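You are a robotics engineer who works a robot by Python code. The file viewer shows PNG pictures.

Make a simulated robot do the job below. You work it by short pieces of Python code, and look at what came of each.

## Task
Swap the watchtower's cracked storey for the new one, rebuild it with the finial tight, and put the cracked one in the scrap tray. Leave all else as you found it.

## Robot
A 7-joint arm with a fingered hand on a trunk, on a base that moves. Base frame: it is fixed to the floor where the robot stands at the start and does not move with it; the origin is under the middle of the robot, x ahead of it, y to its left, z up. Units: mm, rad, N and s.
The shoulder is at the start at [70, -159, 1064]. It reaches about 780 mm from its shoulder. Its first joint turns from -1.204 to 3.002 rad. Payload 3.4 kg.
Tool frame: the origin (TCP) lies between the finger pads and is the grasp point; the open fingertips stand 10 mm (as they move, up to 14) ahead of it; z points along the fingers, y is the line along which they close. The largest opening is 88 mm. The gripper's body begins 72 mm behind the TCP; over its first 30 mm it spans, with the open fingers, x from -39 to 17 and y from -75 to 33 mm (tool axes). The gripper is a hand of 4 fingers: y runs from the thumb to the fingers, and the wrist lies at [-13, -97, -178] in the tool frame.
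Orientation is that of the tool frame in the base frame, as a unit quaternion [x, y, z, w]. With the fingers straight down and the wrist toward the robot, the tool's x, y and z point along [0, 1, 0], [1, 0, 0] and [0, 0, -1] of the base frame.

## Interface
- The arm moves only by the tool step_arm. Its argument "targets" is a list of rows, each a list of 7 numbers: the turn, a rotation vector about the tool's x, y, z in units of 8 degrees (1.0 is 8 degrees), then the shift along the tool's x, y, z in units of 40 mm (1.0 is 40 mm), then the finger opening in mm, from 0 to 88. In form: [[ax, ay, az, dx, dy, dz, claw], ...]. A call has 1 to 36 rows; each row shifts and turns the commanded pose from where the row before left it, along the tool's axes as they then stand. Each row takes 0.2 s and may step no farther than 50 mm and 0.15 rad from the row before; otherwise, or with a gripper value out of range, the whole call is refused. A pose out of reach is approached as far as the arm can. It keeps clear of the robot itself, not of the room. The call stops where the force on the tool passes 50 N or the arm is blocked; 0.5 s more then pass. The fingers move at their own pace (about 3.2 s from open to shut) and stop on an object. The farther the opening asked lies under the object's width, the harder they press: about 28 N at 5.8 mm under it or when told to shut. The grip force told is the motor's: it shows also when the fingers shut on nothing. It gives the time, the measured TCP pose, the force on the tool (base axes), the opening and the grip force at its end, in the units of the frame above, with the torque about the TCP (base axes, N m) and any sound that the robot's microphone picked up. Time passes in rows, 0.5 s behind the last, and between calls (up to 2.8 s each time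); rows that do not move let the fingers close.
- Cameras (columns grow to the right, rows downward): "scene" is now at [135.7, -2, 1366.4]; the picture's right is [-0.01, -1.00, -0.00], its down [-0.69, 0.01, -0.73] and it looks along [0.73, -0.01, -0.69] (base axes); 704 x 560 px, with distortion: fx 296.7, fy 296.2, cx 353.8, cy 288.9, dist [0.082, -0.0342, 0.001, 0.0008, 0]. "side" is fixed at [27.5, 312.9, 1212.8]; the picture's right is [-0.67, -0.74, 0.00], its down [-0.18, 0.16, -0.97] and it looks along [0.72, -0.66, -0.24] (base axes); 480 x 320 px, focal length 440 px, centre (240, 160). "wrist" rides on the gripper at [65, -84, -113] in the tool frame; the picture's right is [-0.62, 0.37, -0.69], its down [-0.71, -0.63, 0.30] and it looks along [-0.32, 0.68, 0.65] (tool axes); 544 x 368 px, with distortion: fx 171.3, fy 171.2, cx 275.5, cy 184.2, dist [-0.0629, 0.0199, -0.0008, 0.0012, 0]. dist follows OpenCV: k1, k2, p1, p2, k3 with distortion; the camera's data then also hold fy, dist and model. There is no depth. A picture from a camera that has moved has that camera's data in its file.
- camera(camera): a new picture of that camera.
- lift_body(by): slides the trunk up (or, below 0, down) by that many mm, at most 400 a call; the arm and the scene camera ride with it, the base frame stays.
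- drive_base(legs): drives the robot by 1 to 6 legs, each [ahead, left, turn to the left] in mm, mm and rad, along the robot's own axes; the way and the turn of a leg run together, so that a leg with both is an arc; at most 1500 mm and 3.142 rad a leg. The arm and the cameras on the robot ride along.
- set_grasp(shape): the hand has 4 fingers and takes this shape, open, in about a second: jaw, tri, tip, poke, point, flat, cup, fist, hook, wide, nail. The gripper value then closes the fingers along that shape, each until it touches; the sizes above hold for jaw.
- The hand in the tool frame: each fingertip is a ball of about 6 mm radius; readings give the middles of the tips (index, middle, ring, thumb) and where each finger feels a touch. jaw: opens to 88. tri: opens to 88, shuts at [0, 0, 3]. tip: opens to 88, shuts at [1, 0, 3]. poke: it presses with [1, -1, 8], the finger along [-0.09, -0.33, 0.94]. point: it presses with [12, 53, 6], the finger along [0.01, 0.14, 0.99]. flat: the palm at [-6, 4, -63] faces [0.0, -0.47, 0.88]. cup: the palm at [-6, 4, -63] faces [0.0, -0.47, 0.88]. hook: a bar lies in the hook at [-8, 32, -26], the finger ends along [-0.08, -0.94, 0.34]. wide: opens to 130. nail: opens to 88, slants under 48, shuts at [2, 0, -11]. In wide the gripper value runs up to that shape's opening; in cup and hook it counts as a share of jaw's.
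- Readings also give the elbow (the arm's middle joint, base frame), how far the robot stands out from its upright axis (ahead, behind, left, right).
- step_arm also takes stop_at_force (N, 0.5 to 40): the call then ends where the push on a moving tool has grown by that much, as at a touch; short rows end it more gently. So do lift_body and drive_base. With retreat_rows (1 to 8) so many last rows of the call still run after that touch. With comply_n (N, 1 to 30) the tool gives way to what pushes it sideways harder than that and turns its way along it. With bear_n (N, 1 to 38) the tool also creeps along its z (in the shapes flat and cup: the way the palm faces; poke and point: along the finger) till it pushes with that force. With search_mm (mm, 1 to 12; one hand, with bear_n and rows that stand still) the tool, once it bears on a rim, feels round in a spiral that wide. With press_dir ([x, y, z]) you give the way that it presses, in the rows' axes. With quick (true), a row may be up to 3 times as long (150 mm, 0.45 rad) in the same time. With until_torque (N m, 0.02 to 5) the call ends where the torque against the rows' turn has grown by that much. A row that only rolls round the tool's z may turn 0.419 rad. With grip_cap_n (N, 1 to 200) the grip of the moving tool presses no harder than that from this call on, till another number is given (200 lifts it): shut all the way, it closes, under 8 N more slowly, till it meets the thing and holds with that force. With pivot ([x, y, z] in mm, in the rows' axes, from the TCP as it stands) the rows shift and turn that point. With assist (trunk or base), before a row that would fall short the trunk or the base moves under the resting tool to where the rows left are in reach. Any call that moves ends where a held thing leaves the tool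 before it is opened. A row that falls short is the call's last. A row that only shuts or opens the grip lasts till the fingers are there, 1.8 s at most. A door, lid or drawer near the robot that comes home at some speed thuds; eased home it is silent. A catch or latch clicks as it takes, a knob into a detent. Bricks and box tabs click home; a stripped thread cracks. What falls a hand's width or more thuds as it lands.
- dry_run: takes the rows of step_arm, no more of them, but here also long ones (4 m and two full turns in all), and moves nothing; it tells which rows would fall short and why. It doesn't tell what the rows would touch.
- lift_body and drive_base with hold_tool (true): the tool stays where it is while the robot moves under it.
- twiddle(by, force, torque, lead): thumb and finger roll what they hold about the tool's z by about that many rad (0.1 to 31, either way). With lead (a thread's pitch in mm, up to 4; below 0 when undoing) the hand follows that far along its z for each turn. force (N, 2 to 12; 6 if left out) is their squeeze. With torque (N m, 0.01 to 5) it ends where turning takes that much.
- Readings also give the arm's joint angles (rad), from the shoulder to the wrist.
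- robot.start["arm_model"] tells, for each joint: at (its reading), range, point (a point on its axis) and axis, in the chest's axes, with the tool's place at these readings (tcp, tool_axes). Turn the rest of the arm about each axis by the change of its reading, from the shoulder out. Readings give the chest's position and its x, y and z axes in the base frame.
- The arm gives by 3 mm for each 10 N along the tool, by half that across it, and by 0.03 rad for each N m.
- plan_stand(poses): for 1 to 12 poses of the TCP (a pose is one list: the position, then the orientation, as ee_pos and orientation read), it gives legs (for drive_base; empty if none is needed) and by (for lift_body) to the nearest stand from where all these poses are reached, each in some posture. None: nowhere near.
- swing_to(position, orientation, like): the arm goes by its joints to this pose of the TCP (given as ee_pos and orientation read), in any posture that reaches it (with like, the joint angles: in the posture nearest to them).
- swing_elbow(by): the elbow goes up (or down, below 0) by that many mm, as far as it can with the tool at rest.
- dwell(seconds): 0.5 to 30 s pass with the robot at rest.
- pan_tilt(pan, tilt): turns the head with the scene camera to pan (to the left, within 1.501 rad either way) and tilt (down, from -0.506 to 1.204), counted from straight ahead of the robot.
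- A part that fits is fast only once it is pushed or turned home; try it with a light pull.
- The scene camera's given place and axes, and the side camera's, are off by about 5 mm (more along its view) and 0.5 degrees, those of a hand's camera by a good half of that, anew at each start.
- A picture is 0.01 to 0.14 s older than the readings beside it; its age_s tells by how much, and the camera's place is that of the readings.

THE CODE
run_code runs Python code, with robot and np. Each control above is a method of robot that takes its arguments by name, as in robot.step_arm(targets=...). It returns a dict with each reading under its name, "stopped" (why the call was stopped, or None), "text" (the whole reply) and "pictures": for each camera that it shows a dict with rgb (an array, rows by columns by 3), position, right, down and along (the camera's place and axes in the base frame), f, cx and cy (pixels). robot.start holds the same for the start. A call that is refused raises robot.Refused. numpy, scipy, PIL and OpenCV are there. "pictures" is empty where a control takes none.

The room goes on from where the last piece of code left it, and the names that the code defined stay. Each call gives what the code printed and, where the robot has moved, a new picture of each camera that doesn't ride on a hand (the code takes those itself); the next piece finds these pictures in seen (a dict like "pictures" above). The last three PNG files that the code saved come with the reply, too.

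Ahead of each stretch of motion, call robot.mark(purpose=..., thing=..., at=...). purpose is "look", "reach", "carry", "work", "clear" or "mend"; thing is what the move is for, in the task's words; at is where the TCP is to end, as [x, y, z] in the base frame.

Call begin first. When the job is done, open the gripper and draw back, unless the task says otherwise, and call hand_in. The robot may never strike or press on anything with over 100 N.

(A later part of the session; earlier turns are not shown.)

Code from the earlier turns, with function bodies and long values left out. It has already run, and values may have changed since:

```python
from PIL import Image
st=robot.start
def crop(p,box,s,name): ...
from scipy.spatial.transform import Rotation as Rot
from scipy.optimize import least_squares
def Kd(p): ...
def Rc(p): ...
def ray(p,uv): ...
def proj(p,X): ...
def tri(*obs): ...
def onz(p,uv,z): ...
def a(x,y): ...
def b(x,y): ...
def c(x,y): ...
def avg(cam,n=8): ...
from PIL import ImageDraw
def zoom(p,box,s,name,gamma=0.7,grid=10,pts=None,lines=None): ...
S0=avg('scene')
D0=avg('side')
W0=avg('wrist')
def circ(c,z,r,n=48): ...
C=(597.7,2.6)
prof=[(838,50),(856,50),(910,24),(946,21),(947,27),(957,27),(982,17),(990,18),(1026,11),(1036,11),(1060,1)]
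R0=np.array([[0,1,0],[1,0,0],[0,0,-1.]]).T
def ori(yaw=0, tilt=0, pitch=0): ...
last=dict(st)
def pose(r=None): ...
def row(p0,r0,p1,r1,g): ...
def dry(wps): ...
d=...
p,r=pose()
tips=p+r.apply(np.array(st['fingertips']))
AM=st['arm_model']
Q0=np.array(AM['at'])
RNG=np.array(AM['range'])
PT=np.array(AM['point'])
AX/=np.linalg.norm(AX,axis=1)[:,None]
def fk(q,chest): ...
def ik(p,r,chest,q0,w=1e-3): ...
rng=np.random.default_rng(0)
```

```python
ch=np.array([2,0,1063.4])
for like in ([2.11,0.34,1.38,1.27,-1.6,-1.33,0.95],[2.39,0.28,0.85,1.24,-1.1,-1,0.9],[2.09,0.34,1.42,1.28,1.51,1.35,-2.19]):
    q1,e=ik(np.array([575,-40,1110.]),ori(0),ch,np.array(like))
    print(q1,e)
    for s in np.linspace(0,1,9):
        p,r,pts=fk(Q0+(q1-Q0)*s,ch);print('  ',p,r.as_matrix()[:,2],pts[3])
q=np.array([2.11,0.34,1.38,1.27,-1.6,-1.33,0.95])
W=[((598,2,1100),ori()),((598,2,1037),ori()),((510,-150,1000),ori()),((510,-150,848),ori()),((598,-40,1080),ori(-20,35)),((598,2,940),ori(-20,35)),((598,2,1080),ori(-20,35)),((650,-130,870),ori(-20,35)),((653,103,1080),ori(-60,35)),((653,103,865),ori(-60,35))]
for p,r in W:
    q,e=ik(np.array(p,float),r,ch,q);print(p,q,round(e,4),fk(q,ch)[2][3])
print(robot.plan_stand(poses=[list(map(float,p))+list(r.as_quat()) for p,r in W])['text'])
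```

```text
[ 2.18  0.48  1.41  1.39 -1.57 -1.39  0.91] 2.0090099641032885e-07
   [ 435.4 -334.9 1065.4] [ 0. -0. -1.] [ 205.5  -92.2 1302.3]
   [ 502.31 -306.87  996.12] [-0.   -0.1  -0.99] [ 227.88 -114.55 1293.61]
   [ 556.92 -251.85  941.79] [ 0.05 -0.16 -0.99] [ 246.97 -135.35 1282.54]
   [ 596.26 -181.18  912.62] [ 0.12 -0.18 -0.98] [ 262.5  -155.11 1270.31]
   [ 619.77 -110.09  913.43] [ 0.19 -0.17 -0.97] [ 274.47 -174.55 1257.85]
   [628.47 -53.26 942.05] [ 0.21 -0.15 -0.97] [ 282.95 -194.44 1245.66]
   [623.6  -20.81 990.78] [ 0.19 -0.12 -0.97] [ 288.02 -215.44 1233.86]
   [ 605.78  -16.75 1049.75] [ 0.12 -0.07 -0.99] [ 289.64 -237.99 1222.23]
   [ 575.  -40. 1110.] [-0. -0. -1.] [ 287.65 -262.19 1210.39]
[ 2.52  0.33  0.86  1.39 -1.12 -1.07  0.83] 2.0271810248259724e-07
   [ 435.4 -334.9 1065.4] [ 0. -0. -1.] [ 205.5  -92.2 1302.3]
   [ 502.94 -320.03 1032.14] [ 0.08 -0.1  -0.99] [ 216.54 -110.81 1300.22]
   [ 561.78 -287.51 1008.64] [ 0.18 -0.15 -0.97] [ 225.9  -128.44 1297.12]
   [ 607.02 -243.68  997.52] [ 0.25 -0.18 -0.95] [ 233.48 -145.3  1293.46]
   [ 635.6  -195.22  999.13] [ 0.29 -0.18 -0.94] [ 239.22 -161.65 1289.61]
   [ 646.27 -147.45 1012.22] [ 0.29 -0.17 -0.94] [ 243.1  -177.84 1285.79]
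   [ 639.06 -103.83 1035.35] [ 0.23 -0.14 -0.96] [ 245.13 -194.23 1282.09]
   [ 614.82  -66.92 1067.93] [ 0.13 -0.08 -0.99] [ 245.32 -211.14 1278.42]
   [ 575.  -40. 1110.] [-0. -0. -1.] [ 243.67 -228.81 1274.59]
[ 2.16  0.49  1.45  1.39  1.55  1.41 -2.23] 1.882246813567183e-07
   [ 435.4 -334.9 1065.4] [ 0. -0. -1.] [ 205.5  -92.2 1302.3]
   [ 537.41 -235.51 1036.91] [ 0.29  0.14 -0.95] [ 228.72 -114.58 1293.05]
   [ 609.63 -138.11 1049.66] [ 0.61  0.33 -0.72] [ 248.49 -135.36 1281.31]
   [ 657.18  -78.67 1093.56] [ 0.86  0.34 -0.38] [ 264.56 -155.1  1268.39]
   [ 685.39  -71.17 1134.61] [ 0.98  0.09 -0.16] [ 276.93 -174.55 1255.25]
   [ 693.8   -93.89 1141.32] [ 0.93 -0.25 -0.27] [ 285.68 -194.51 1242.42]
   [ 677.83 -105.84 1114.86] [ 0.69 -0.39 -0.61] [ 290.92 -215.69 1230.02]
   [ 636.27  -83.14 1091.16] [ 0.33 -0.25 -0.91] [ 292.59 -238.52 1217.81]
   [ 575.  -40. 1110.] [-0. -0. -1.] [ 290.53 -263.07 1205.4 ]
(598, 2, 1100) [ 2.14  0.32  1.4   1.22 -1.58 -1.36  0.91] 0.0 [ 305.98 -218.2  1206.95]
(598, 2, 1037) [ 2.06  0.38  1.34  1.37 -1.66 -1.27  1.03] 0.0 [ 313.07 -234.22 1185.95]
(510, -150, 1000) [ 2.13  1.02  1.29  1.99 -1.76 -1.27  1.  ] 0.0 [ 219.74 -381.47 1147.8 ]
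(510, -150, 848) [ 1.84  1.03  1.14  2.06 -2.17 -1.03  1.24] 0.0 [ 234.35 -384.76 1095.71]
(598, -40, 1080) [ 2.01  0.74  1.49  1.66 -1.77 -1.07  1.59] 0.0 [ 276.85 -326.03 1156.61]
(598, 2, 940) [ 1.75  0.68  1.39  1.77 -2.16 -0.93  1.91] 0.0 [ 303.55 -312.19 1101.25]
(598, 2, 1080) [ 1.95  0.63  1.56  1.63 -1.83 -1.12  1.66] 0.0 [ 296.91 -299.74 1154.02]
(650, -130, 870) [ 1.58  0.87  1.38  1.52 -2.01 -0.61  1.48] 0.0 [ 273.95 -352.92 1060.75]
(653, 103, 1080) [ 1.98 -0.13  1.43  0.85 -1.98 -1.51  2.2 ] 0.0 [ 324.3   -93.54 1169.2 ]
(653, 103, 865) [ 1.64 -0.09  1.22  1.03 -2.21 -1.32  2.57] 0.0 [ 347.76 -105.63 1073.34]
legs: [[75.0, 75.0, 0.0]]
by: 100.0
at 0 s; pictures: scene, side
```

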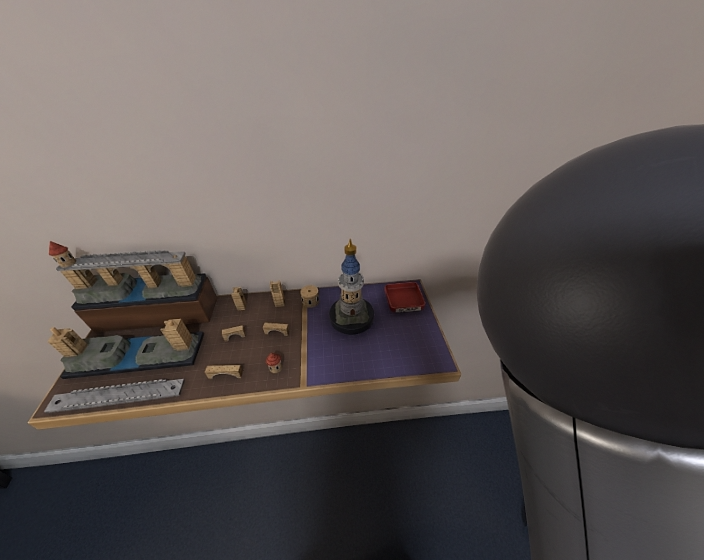

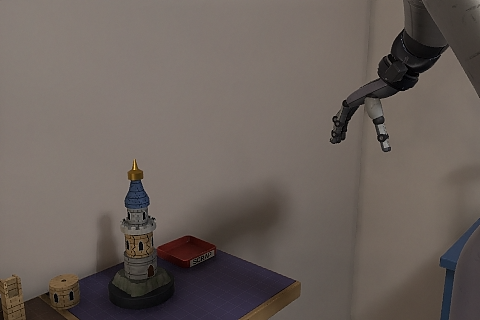

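```python
off=np.array([75,75,100.])
print(dry([(np.array(p)-off,r) for p,r in W])['text'])
for tgt in ([500,-115,1030.],[470,-150,1060.]):
  for like in ([2.11,0.7,1.2,1.8,-1.6,-1.33,0.95],[2.39,0.5,0.7,1.8,-1.3,-0.9,1.1]):
    q1,e=ik(np.array(tgt),ori(0),ch,np.array(like))
    print(q1,e)
    for s in np.linspace(0,1,7):
        p,r,pts=fk(Q0+(q1-Q0)*s,ch);print('  ',p,r.as_matrix()[:,2],pts[3])
```

```text
would fall short: row 1, 2, 3, 9 (row 1: the arm would meet the robot's body; short by 226.0 mm and 0.0 rad; another posture of the arm reaches the last pose; with assist the robot looks for a place from which the rows are in reach)
fingertips at the last pose, as now bent (base frame): [[606.0, -10.0, 768.0], [597.0, -16.0, 759.0], [585.0, -23.0, 753.0], [552.0, 73.0, 766.0]]
[ 2.24  0.91  1.27  1.98 -1.67 -1.3   1.08] 4.991327399413713e-07
   [ 435.4 -334.9 1065.4] [ 0. -0. -1.] [ 205.5  -92.2 1302.3]
   [ 480.68 -303.35  945.07] [-0.07 -0.01 -1.  ] [ 233.27 -142.07 1293.41]
   [ 503.3  -232.35  863.65] [-0.1  -0.01 -0.99] [ 252.76 -189.76 1276.52]
   [ 513.71 -150.61  839.39] [-0.09 -0.   -1.  ] [ 262.85 -235.39 1254.8 ]
   [519.01 -90.12 871.74] [-0.06  0.01 -1.  ] [ 262.74 -279.47 1230.31]
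   [517.87 -75.41 943.78] [-0.02  0.01 -1.  ] [ 251.63 -321.97 1204.12]
   [ 500. -115. 1030.] [-0. -0. -1.] [ 228.72 -361.74 1176.77]
[ 2.69  0.69  0.69  1.98 -1.41 -0.94  1.07] 4.925514888240091e-07
   [ 435.4 -334.9 1065.4] [ 0. -0. -1.] [ 205.5  -92.2 1302.3]
   [ 482.5  -323.93  996.8 ] [ 0.04 -0.02 -1.  ] [ 213.53 -134.02 1305.46]
   [ 517.26 -287.1   947.64] [ 0.07 -0.02 -1.  ] [ 217.26 -174.66 1303.79]
   [ 537.82 -235.21  926.2 ] [ 0.08 -0.02 -1.  ] [ 216.69 -213.82 1298.11]
   [ 542.58 -181.07  935.42] [ 0.07 -0.01 -1.  ] [ 211.83 -251.49 1288.83]
   [ 530.23 -137.45  972.65] [ 0.04 -0.   -1.  ] [ 202.7  -287.68 1275.96]
   [ 500. -115. 1030.] [-0. -0. -1.] [ 189.36 -322.2  1259.16]
[ 2.32  1.05  1.31  2.04 -1.6  -1.4   0.99] 4.799170521759608e-07
   [ 435.4 -334.9 1065.4] [ 0. -0. -1.] [ 205.5  -92.2 1302.3]
   [ 479.52 -305.07  944.35] [-0.06  0.   -1.  ] [ 230.39 -148.47 1295.75]
   [ 501.1  -233.42  866.9 ] [-0.08  0.01 -1.  ] [ 246.07 -202.35 1279.82]
   [ 510.1  -153.12  851.42] [-0.08  0.03 -1.  ] [ 251.36 -253.51 1257.71]
   [511.85 -99.42 894.21] [-0.05  0.03 -1.  ] [ 245.34 -301.95 1231.42]
   [502.53 -96.83 973.64] [-0.02  0.03 -1.  ] [ 227.14 -347.   1201.84]
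   [ 470. -150. 1060.] [-0. -0. -1.] [ 196.1  -386.64 1169.46]
[ 2.83  0.86  0.69  2.04 -1.37 -1.06  0.96] 6.202428868386305e-07
   [ 435.4 -334.9 1065.4] [ 0. -0. -1.] [ 205.5  -92.2 1302.3]
   [ 479.59 -331.36  999.11] [ 0.06 -0.01 -1.  ] [ 208.26 -141.61 1309.09]
   [ 512.12 -299.71  953.96] [ 0.09 -0.01 -1.  ] [ 205.75 -189.81 1308.9 ]
   [ 530.13 -251.66  938.54] [ 0.1  -0.01 -0.99] [ 198.47 -235.96 1302.29]
   [ 530.58 -201.51  955.18] [ 0.08 -0.   -1.  ] [ 186.92 -279.54 1289.53]
   [ 510.93 -163.7   999.35] [ 0.04  0.01 -1.  ] [ 171.58 -320.06 1270.53]
   [ 470. -150. 1060.] [-0. -0. -1.] [ 153.06 -356.82 1244.91]
at 0 s; pictures: scene, side
```

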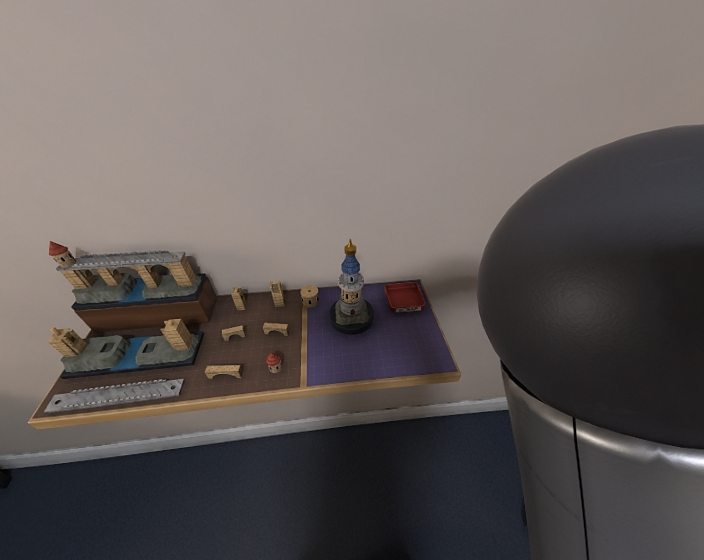

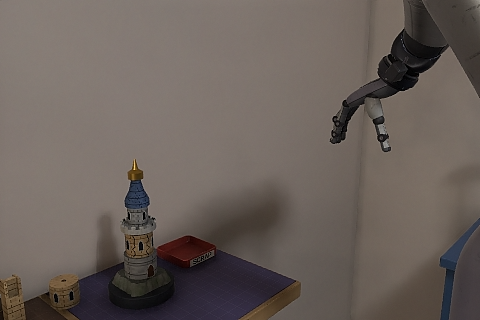

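```python
def show(r,keys=('stopped','time','ee_pos','orientation','force','ft_torque','opening','grip_force')):
    global last
    last=dict(r)
    skip={'text','pictures','stands out','chest axes','head pan, tilt','trunk travel left (down, up)','shape'}
    print('; '.join(f'{k}={v}' for k,v in r.items() if k not in skip))
    return r
robot.mark(purpose='reach',thing='finial',at=[598,2,1038])
show(robot.lift_body(by=100))
try:
    show(robot.swing_to(position=[495,-130,1125],orientation=list(ori().as_quat()),like=[2.24,0.91,1.27,1.98,-1.67,-1.3,1.08]))
except robot.Refused as e: print('refused',e)
```

```text
stopped=None; time=1.8; ee_pos=[434.2, -337.0, 1162.0]; orientation=[0.707, 0.707, 0.0, 0.0]; force=[-0.3, 0.0, 0.0]; ft_torque=[0.04, 0.05, 0.01]; opening=87.5; grip_force=0.0; fingertips=[[5.0, 49.1, 1.9], [-8.7, 50.1, 3.4], [-22.7, 49.1, -0.4], [-0.7, -50.2, 1.2]]; joint angles=[2.683, -0.321, -1.031, 1.93, -1.894, 1.087, 1.735]; elbow=[205.1, -95.5, 1401.0]; robot x, y, heading=[1.5, -3.4, 0.0]; chest position=[0.9, -1.6, 1163.8]
stopped=None; time=6.5; ee_pos=[493.5, -130.8, 1125.3]; orientation=[0.707, 0.707, 0.0, 0.0]; force=[0.3, 0.9, -1.2]; ft_torque=[-0.02, -0.03, -0.01]; opening=87.6; grip_force=0.0; fingertips=[[5.0, 49.1, 1.9], [-8.7, 50.1, 3.4], [-22.7, 49.1, -0.4], [-0.7, -50.2, 1.2]]; joint angles=[2.3, 0.946, 1.189, 2.002, -1.66, -1.265, 1.059]; elbow=[215.5, -368.2, 1280.9]; robot x, y, heading=[1.5, -3.4, 0.0]; chest position=[1.0, -1.6, 1163.1]
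at 7 s; pictures: scene, side
```

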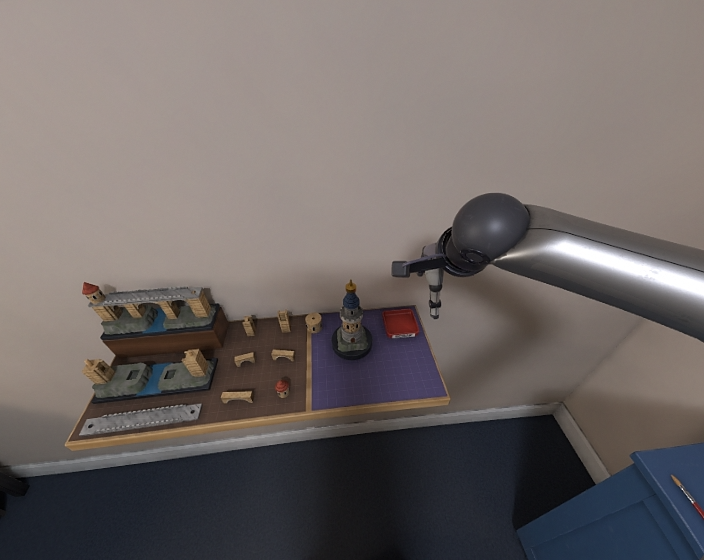

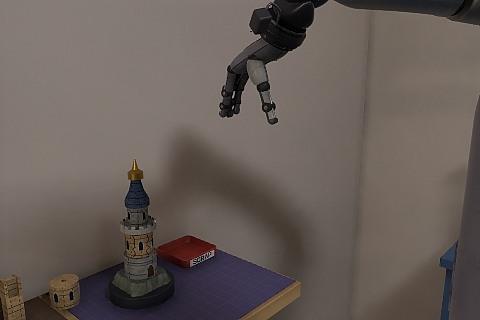

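```python
SN={}
def snap(k,n=6):
    SN[k]=dict(r=dict(last),scene=avg('scene',n),side=avg('side',n),wrist=avg('wrist',n)); return SN[k]
SN[0]=dict(r=st,scene=S0,side=D0,wrist=W0)
s1=snap(1)
W=[((598,2,1100),ori()),((598,2,1037),ori()),((560,-140,1000),ori()),((560,-140,848),ori()),((598,-40,1080),ori(-20,35)),((598,2,940),ori(-20,35)),((598,2,1080),ori(-20,35)),((490,-130,900),ori(-20,35)),((490,-130,860),ori(-20,35)),((650,-130,870),ori(-20,35)),((520,-20,1000),ori(-40,35)),((600,103,950),ori(-55,35)),((653,103,865),ori(-55,35)),((630,90,1080),ori(-45,35))]
for off in ([0,0,0],[40,40,0],[75,75,0]):
    print(off,dry([(np.array(p)-off,r) for p,r in W])['text'].split('\n')[0])
zoom(s1['wrist'],(0,0,544,368),2,'a.png',grid=50,pts=proj(s1['wrist'],[[598.3,2.4,1059.2],[653,102.8,875.8]]))
```

```text
[0, 0, 0] every row is in reach
[40, 40, 0] every row is in reach
[75, 75, 0] would fall short: row 12 (row 12: the arm would meet the robot's body; short by 114.0 mm and 0.192 rad; another posture of the arm reaches the last pose; with assist the robot looks for a place from which the rows are in reach)
at 7 s; pictures: scene, side, a.png
```

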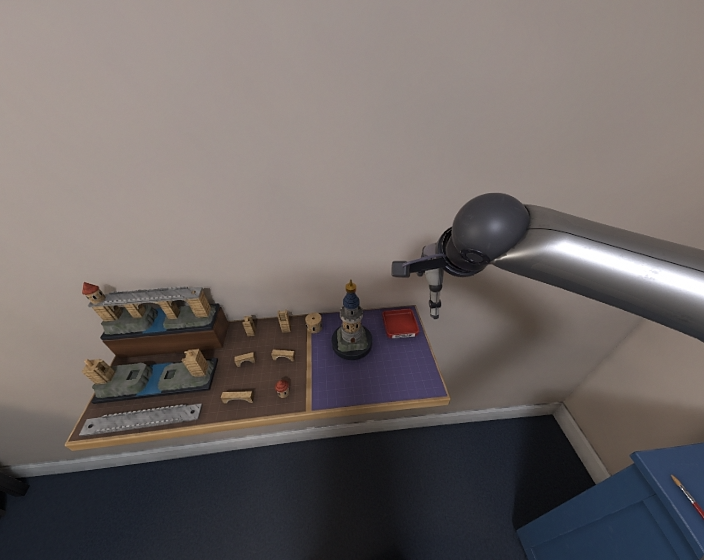

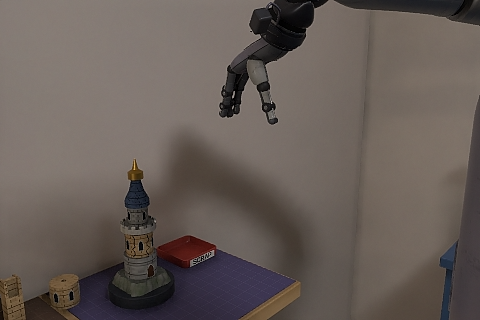

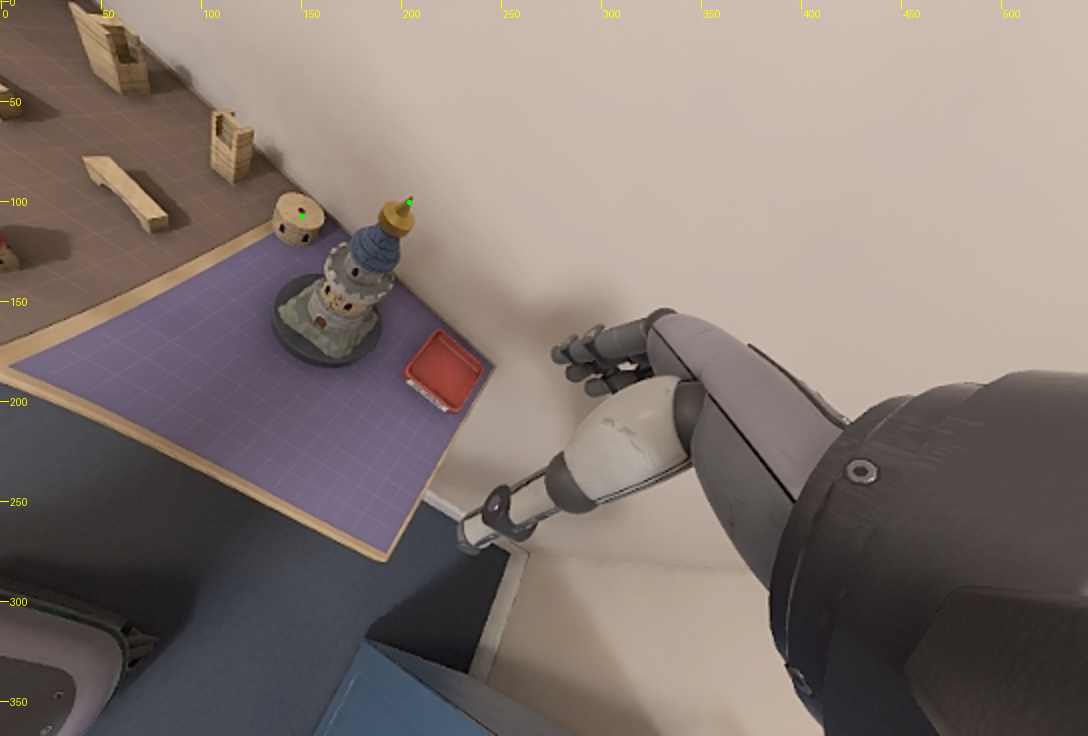

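```python
from scipy.spatial.transform import Slerp
from scipy.ndimage import gaussian_filter1d
CMD=dict(p=None,r=None,g=88.)
def path(wps,g=None,step=30,astep=0.11,blend=15,start=None,ease=True):
    p0,r0=start or pose()
    P=[p0]+[np.array(w[0],float) for w in wps];Rs=[r0]+[w[1] for w in wps]
    seg=[max(np.linalg.norm(P[i+1]-P[i])/step,(Rs[i].inv()*Rs[i+1]).magnitude()/astep,1e-3) for i in range(len(wps))]
    T=np.r_[0,np.cumsum(seg)];N=600;t=np.linspace(0,T[-1],N)
    X=np.array([np.interp(t,T,np.array(P)[:,k]) for k in range(3)]).T
    if len(wps)>1 and blend:
        sg=blend/step/(t[1]-t[0]);m=min(N-1,int(4*sg)+1)
        Xp=np.r_[2*X[0]-X[m:0:-1],X,2*X[-1]-X[-2:-m-2:-1]]
        X=gaussian_filter1d(Xp,sg,axis=0)[m:m+N];X[0]=P[0];X[-1]=P[-1]
    sl=Slerp(T,Rot.concatenate(Rs))
    n=max(1,int(np.ceil(T[-1]+(1.7 if ease and T[-1]>1.5 else 0))))
    w=np.ones(n)
    if ease and n>=4: w[0]=.45;w[1]=.8;w[-1]=.35;w[-2]=.7
    u=np.clip(np.cumsum(w)/w.sum()*T[-1],0,T[-1])
    g0=CMD['g'];g=g0 if g is None else g
    rows=[];p,r=p0,r0
    for i,ui in enumerate(u):
        q=np.array([np.interp(ui,t,X[:,k]) for k in range(3)]);s=sl(ui)
        rows.append(row(p,r,q,s,g));p,r=q,s
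    return rows,g
def go(wps,g=None,step=30,astep=0.11,blend=15,still=0,start=None,ease=True,**kw):
    rows,g=path(wps,g,step,astep,blend,start,ease)
    rows+= [[0]*6+[float(g)]]*still
    assert len(rows)<=36,len(rows)
    r=robot.step_arm(targets=[[float(x) for x in q] for q in rows],**kw)
    CMD.update(p=np.array(wps[-1][0],float),r=wps[-1][1],g=g)
    return show(r)
def grip(g,n=1,**kw):
    CMD['g']=g
    return show(robot.step_arm(targets=[[0,0,0,0,0,0,float(g)]]*n,**kw))
show(robot.set_grasp(shape='tip'))
go([((598,2,1088),ori())],g=44)
s2=snap(2)
p,r=pose();tips=p+r.apply(np.array(last['fingertips']))
zoom(s2['wrist'],(0,0,544,368),2,'a.png',grid=50,pts=proj(s2['wrist'],[[598.3,2.4,1059.2],[653,102.8,875.8]]))
zoom(s2['wrist'],(190,160,320,280),8,'b.png',pts=proj(s2['wrist'],np.r_[tips,[[598.3,2.4,1059.2]]]))
zoom(s2['side'],(95,90,185,190),10,'c.png',pts=proj(s2['side'],tips))
```

```text
stopped=None; time=7.4; ee_pos=[493.5, -130.5, 1125.3]; orientation=[0.707, 0.707, 0.001, 0.001]; force=[0.3, 0.2, 0.8]; ft_torque=[0.01, 0.0, -0.01]; opening=86.0; grip_force=0.0; fingertips=[[0.7, 47.3, 2.0], [-8.5, -2.8, -36.1], [-21.7, -5.4, -41.7], [-0.7, -50.2, 1.2]]; joint angles=[2.302, 0.946, 1.189, 2.002, -1.66, -1.265, 1.061]; elbow=[215.5, -368.2, 1280.9]; robot x, y, heading=[1.5, -3.4, 0.0]; chest position=[1.0, -1.6, 1163.1]
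stopped=None; time=10.2; ee_pos=[598.4, 1.3, 1089.4]; orientation=[0.707, 0.707, -0.003, -0.001]; force=[-0.1, 0.9, 0.7]; ft_torque=[0.01, 0.01, -0.01]; opening=43.7; grip_force=0.0; fingertips=[[0.1, 28.3, 2.8], [-8.3, -3.2, -40.5], [-21.4, -6.1, -46.0], [0.2, -28.8, 2.3]]; joint angles=[2.07, 0.367, 1.199, 1.438, -1.658, -1.136, 1.115]; elbow=[312.0, -235.4, 1283.5]; joints allow a turn about the tool's z of=[1.396, -1.745]; robot x, y, heading=[1.5, -3.4, 0.0]; chest position=[1.7, -0.8, 1163.3]
at 10 s; pictures: scene, side, a.png, b.png, c.png
```

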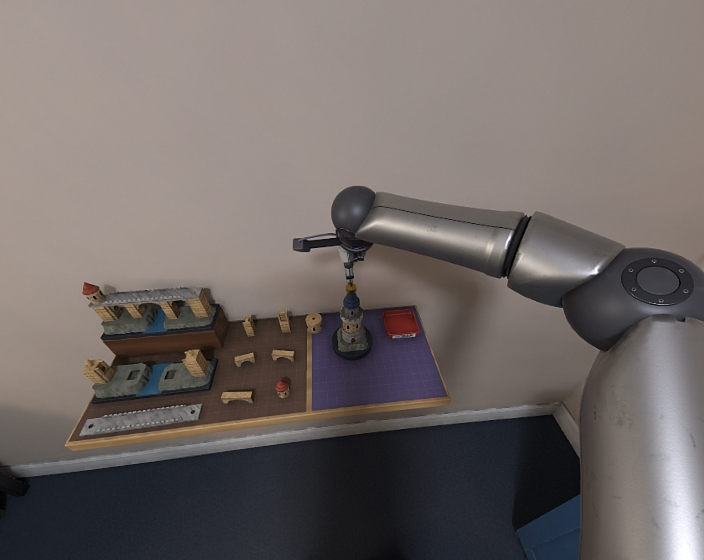

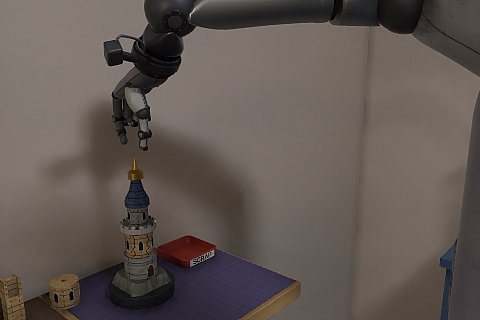

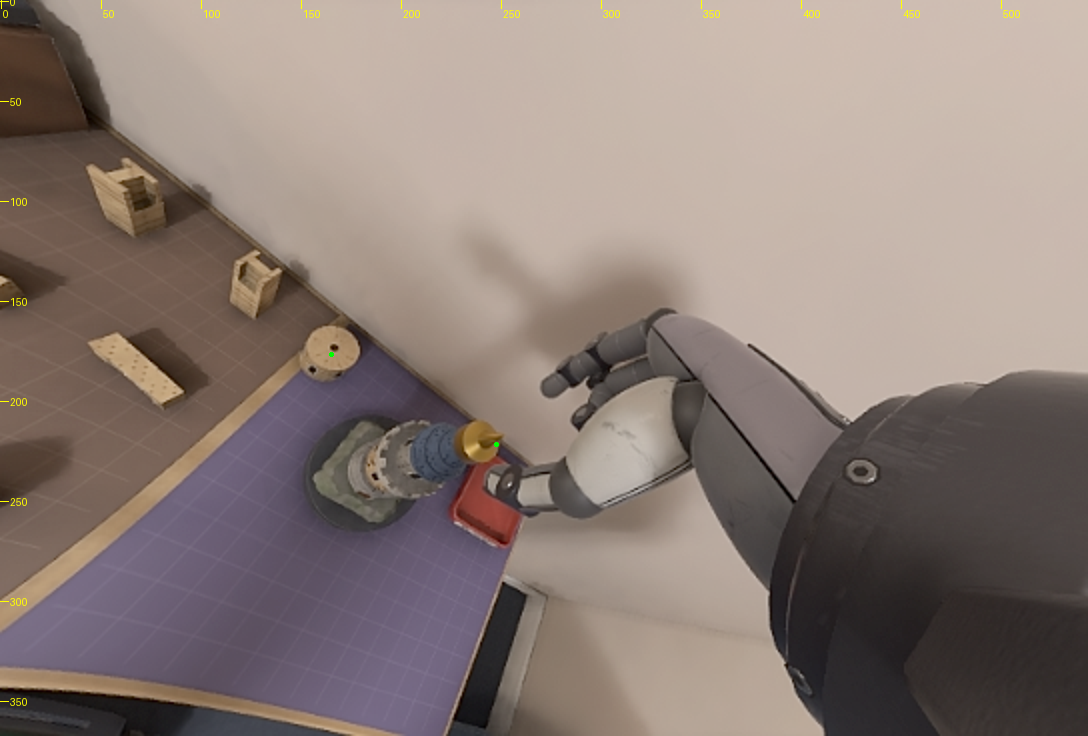

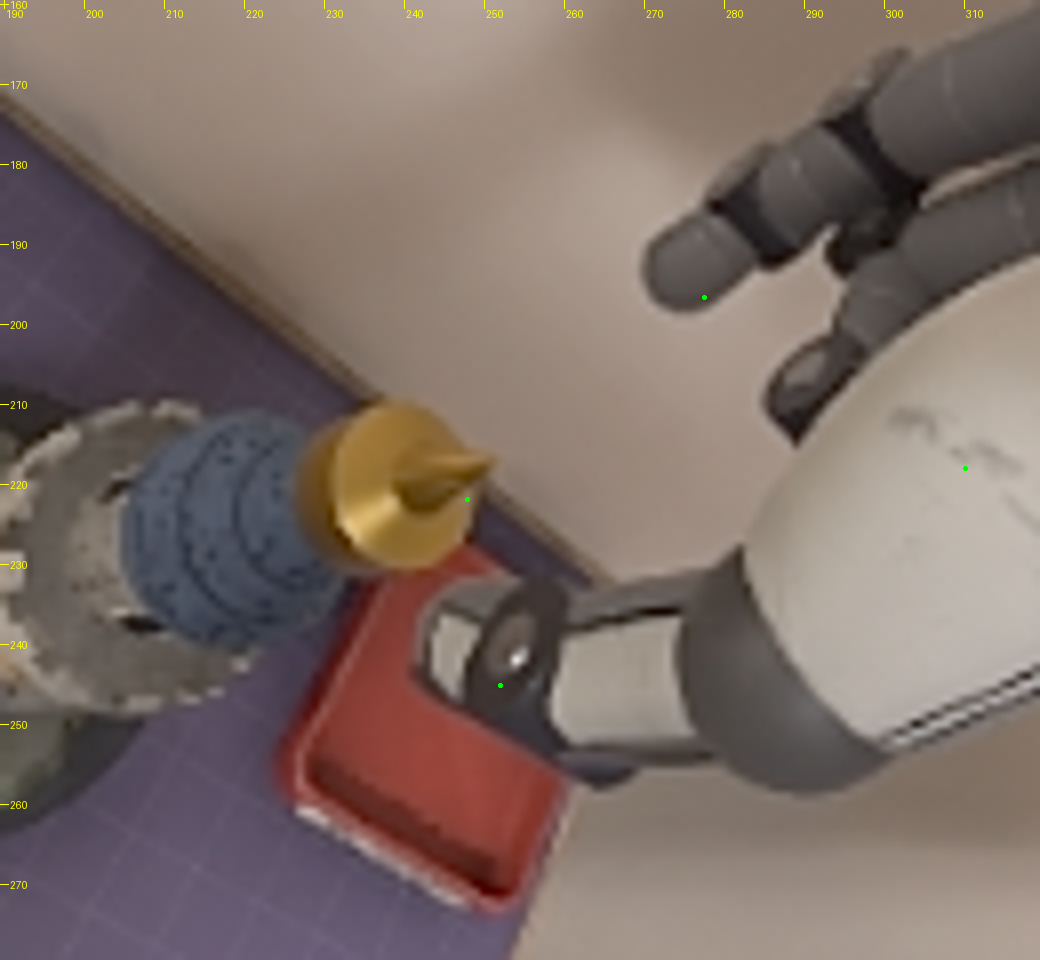

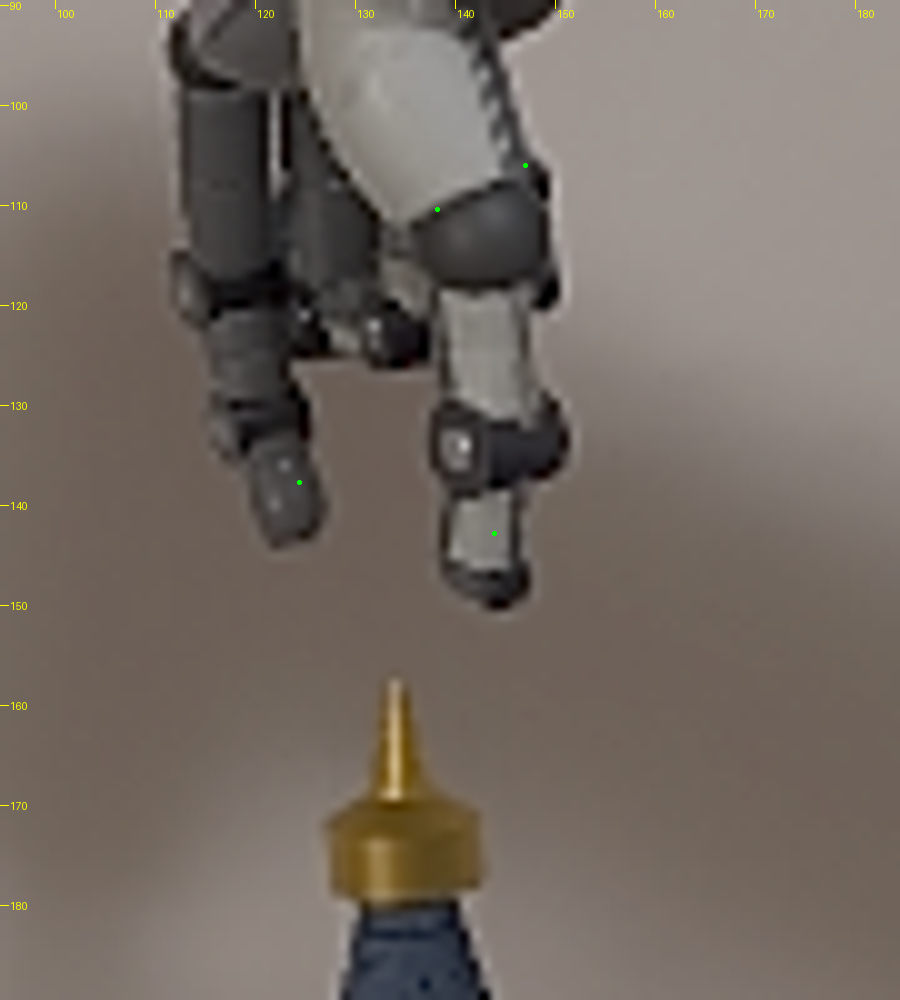

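```python
def montage(items,name,h=10,s=12,cols=4,gamma=.7):
    n=len(items);W_=(2*h+1)*s;rows=-(-n//cols)
    M=Image.new('RGB',(cols*(W_+4),rows*(W_+4)))
    for i,(lab,p,uv) in enumerate(items):
        u,v=int(round(uv[0])),int(round(uv[1]))
        zoom(p,(u-h,v-h,u+h+1,v+h+1),s,'/tmp/t.bmp',grid=5,gamma=gamma,pts=[uv])
        im=Image.open('/tmp/t.bmp');ImageDraw.Draw(im).text((40,W_-14),lab,fill=(0,255,255))
        M.paste(im,((i%cols)*(W_+4),(i//cols)*(W_+4)))
    M.save(name)
views=[(0,'scene'),(1,'scene'),(0,'side'),(0,'wrist'),(1,'wrist'),(2,'wrist')]
PT3=dict(tip=(602,2,1062),hole=(657,103,879),matFR=onz(S0,(457.5,370.5),840),matFL=onz(S0,(306.5,386),840),labTL=(613,-103,855),labTR=(619,-162.5,854),door=(573,-1,898),backR=(728,-182,840))
def items(names):
    it=[]
    for nm in names:
        for k,c_ in views:
            p=SN[k][c_];uv=proj(p,PT3[nm])[0];H,W_=p['rgb'].shape[:2]
            if 0<uv[0]<W_ and 0<uv[1]<H: it.append((f'{nm} {k} {c_}',p,uv))
    return it
montage(items(['tip','hole','door']),'a.png',cols=5,s=11)
montage(items(['matFR','matFL','backR']),'b.png',cols=5,s=11)
it=items(['labTL','labTR'])
for k in (0,1,2):
    p,r=pose(SN[k]['r']);t=p+r.apply(np.array(SN[k]['r']['fingertips']))
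    it.append((f'index {k} side',SN[k]['side'],proj(SN[k]['side'],t[0])[0]))
montage(it,'c.png',cols=5,s=11)
```

```text
at 10 s; pictures: a.png, b.png, c.png
```

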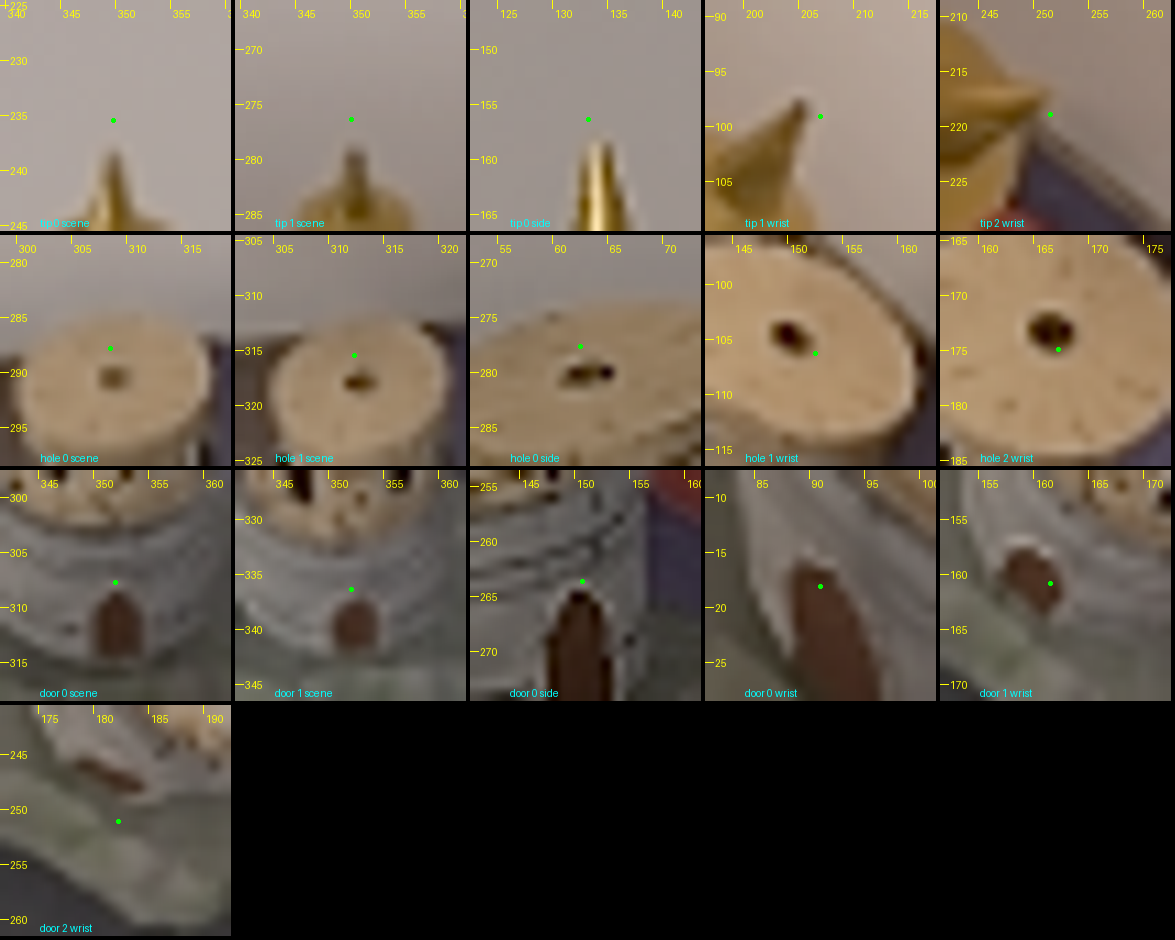

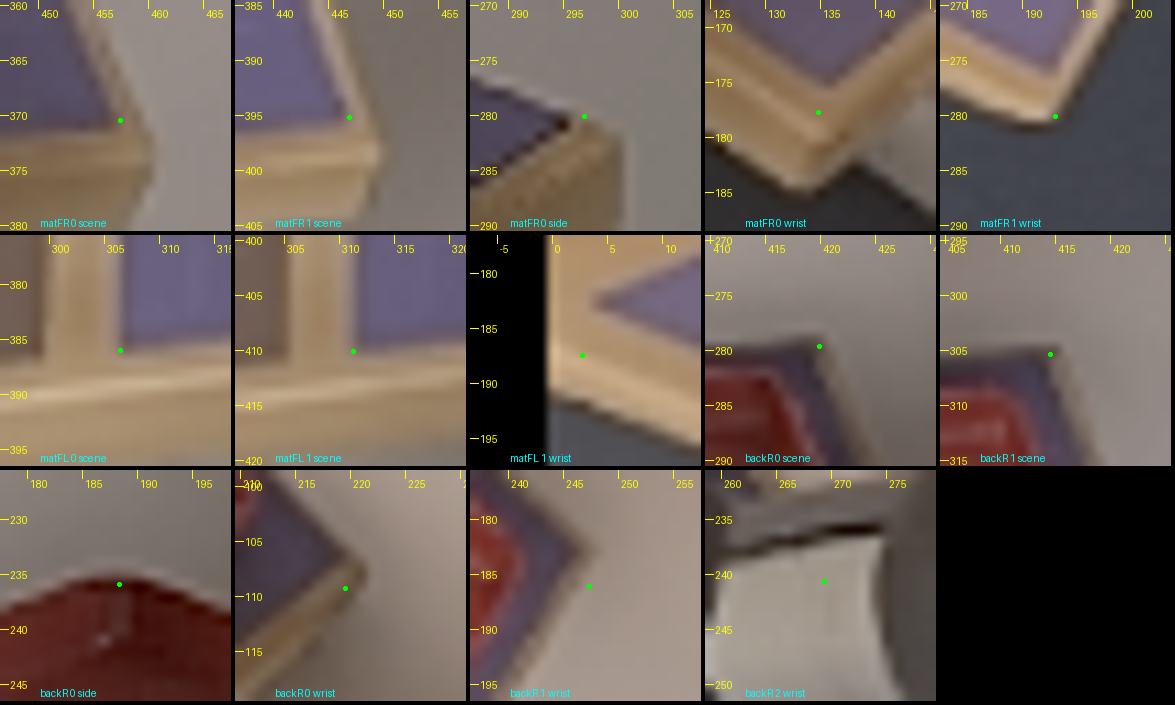

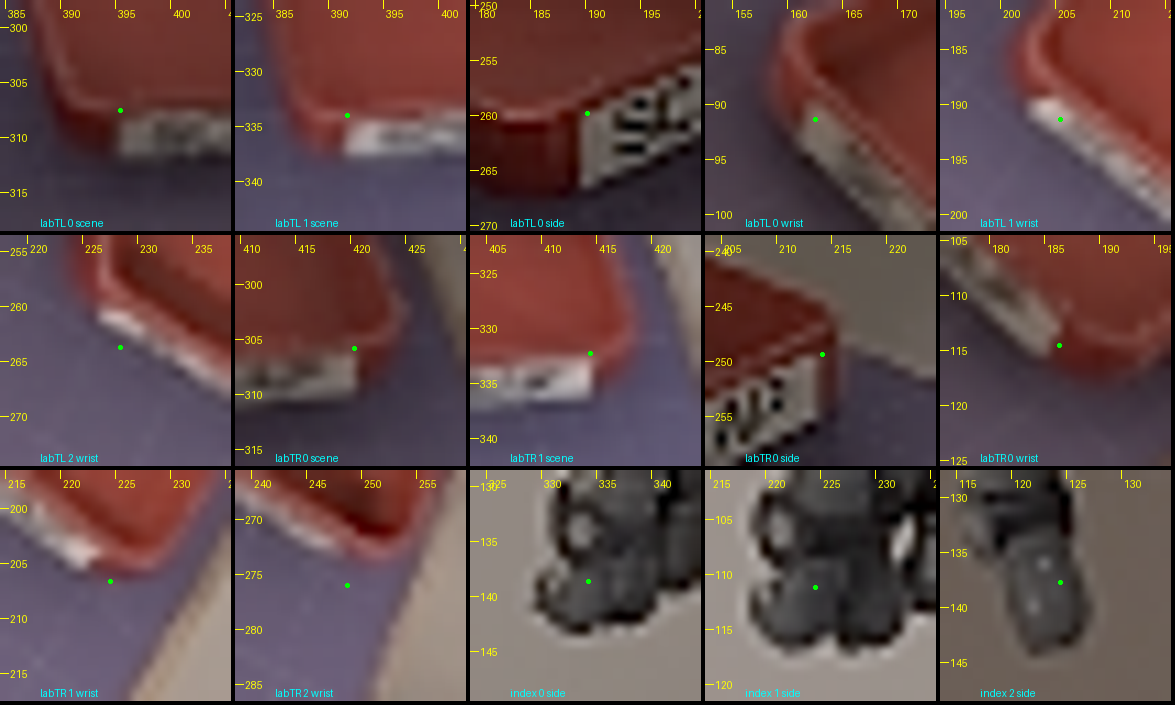

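```python
OBS=[]
def addobs(it,xy,cols=5,s=11,h=10,sig=.4):
    cw=(2*h+1)*s+4
    for i,q in enumerate(xy):
        if q is None: continue
        lab,p,uv=it[i];nm,k,c_=lab.split()
        u=round(uv[0])-h+(q[0]-(i%cols)*cw)/s-.5;v=round(uv[1])-h+(q[1]-(i//cols)*cw)/s-.5
        OBS.append((nm,int(k),c_,(u,v),sig))
addobs(items(['tip','hole','door']),[(114,150),(355,147),(596,142),(802,100),(1046,96),(113,378),(360,382),(586,375),(791,337),(1051,332),(118,590),(355,598),(580,590),(803,563),(1041,556)])
addobs(items(['matFR','matFL','backR']),[(117,128),(349,130),(572,124),(827,88),(1055,76),(120,352),(353,347),(590,302)])
addobs(items(['labTL','labTR']),[(118,117),(346,122),(580,119),(809,103),(1042,96),(103,308),(355,357),(591,363),(817,354),(1059,330),(102,552),(345,545)],sig=.6)
def tipw(k,i):
    p,r=pose(SN[k]['r']);return p+r.apply(np.array(SN[k]['r']['fingertips'][i]))
KN=[(tipw(0,0),0,'wrist',(279.5,176.8),1.5),(tipw(0,1),0,'wrist',(287,186),1.5),(tipw(0,2),0,'wrist',(296.3,193.5),1.5),(tipw(2,0),2,'wrist',(275.3,193.2),1.5),
    (tipw(0,0),0,'side',(333,139.8),1),(tipw(1,0),1,'side',(222.4,113),1),(tipw(2,0),2,'side',(123.2,140.2),1),(tipw(2,3),2,'side',(143.2,145.5),1.5)]
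COR={c_:np.zeros(6) for c_ in('scene','side','wrist')}
def cor(p,c_,x=None):
    x=COR[c_] if x is None else x
    R=Rc(p);q=dict(p);q['position']=np.array(p['position'])+R.T@x[:3]
    M=Rot.from_rotvec(np.radians(x[3:])).as_matrix().T@R
    q['right'],q['down'],q['along']=M;return q
def cam(k,c_): return cor(SN[k][c_],c_)
def bundle(useKN=True):
    names=sorted({o[0] for o in OBS});cs=list(COR)
    sg=np.r_[[4,4,7,.4,.4,.4]*2,[2.5,2.5,4,.25,.25,.25]]
    def f(x):
        cc={c_:x[6*i:6*i+6] for i,c_ in enumerate(cs)};P={n:x[18+3*i:21+3*i] for i,n in enumerate(names)}
        res=[x[:18]/sg];cache={}
        def cm(k,c_):
            if (k,c_) not in cache: cache[k,c_]=cor(SN[k][c_],c_,cc[c_])
            return cache[k,c_]
        for nm,k,c_,uv,s in OBS: res.append((proj(cm(k,c_),P[nm])[0]-uv)/s)
        if useKN:
            for X,k,c_,uv,s in KN: res.append((proj(cm(k,c_),X)[0]-uv)/s)
        return np.concatenate(res)
    s=least_squares(f,np.r_[np.zeros(18),np.concatenate([np.array(PT3[n],float) for n in names])],loss='soft_l1')
    cov=np.sqrt(np.diag(np.linalg.inv(s.jac.T@s.jac)))
    for i,c_ in enumerate(cs): COR[c_]=s.x[6*i:6*i+6];print(c_,COR[c_])
    out={}
    for i,n in enumerate(names): out[n]=s.x[18+3*i:21+3*i];print(n,out[n],cov[18+3*i:21+3*i])
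    print('rms',np.sqrt(np.mean(s.fun[18:]**2)),np.abs(s.fun[18:]).max());return out
bundle(False);B=bundle(True)
```

```text
scene [ 0.48 -1.8   0.62  0.32 -0.13  0.19]
side [-0.25 -1.9  -0.02 -0.12 -0.13  0.4 ]
wrist [-1.22  0.62  0.34 -0.16  0.69  0.17]
door [578.7   -0.26 896.2 ] [3.11 2.82 3.01]
hole [661.18 104.2  875.52] [3.44 2.87 3.36]
labTL [ 619.52 -101.92  852.46] [3.26 3.01 3.23]
labTR [ 626.26 -162.56  851.66] [3.3  3.05 3.27]
matFL [432.66  89.12 837.39] [3.32 2.81 3.68]
matFR [ 463.51 -208.89  835.37] [3.13 2.89 3.04]
tip [ 603.27    2.16 1061.13] [2.85 2.52 2.95]
rms 0.5855392967012817 1.9506438742313748
scene [ 0.95 -1.59 -2.57  0.33 -0.06  0.19]
side [ 1.39 -2.28 -2.36  0.   -0.03  0.46]
wrist [-0.27  1.99 -2.5  -0.22  0.74  0.15]
door [576.29  -1.59 898.23] [2.12 1.59 1.63]
hole [658.7  102.83 877.76] [2.45 1.56 2.14]
labTL [ 616.96 -103.3   854.68] [2.24 1.78 1.81]
labTR [ 623.59 -163.92  853.97] [2.25 1.82 1.77]
matFL [430.29  87.91 839.36] [2.3  1.66 3.01]
matFR [ 460.94 -210.18  837.4 ] [2.05 1.7  1.65]
tip [ 600.8     1.06 1063.21] [1.86 1.28 1.43]
rms 0.5854475764861466 1.6997787517104257
at 10 s; pictures: none, as the robot has not moved
```

```python
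p,r=pose()
X,e=tri((cam(2,'side'),(132.3,122.3)),(cam(2,'wrist'),(289.5,206.5)));print('middle finger joint, tool frame',r.inv().apply(X-p),e)
go([((601,1.2,1070),ori()),((601,1.2,1042),ori())],step=12,blend=4,stop_at_force=4)
s=snap(3)
p,r=pose();tips=p+r.apply(np.array(last['fingertips']))
L=[circ((601,1.2),z,11) for z in(1033,1043)]
zoom(s['wrist'],(220,160,320,270),9,'b.png',pts=proj(cam(3,'wrist'),tips),lines=[proj(cam(3,'wrist'),l) for l in L])
zoom(s['side'],(100,125,175,205),12,'c.png',pts=proj(cam(3,'side'),tips))
```

```text
middle finger joint, tool frame [ -0.27   0.7  -27.33] [0.5, 0.5]
stopped=None; time=12.7; ee_pos=[602.9, 1.1, 1040.4]; orientation=[0.707, 0.707, 0.003, 0.001]; force=[-0.3, -0.2, -0.3]; ft_torque=[0.01, 0.0, 0.02]; opening=43.7; grip_force=0.0; fingertips=[[0.1, 28.3, 2.8], [-8.3, -3.2, -40.5], [-21.4, -6.1, -46.0], [0.2, -28.8, 2.3]]; joint angles=[2.0, 0.367, 1.147, 1.473, -1.752, -1.058, 1.199]; elbow=[320.3, -237.1, 1264.2]; joints allow a turn about the tool's z of=[1.396, -1.745]; robot x, y, heading=[1.5, -3.4, 0.0]; chest position=[1.8, -0.8, 1162.8]
at 13 s; pictures: scene, side, b.png, c.png
```

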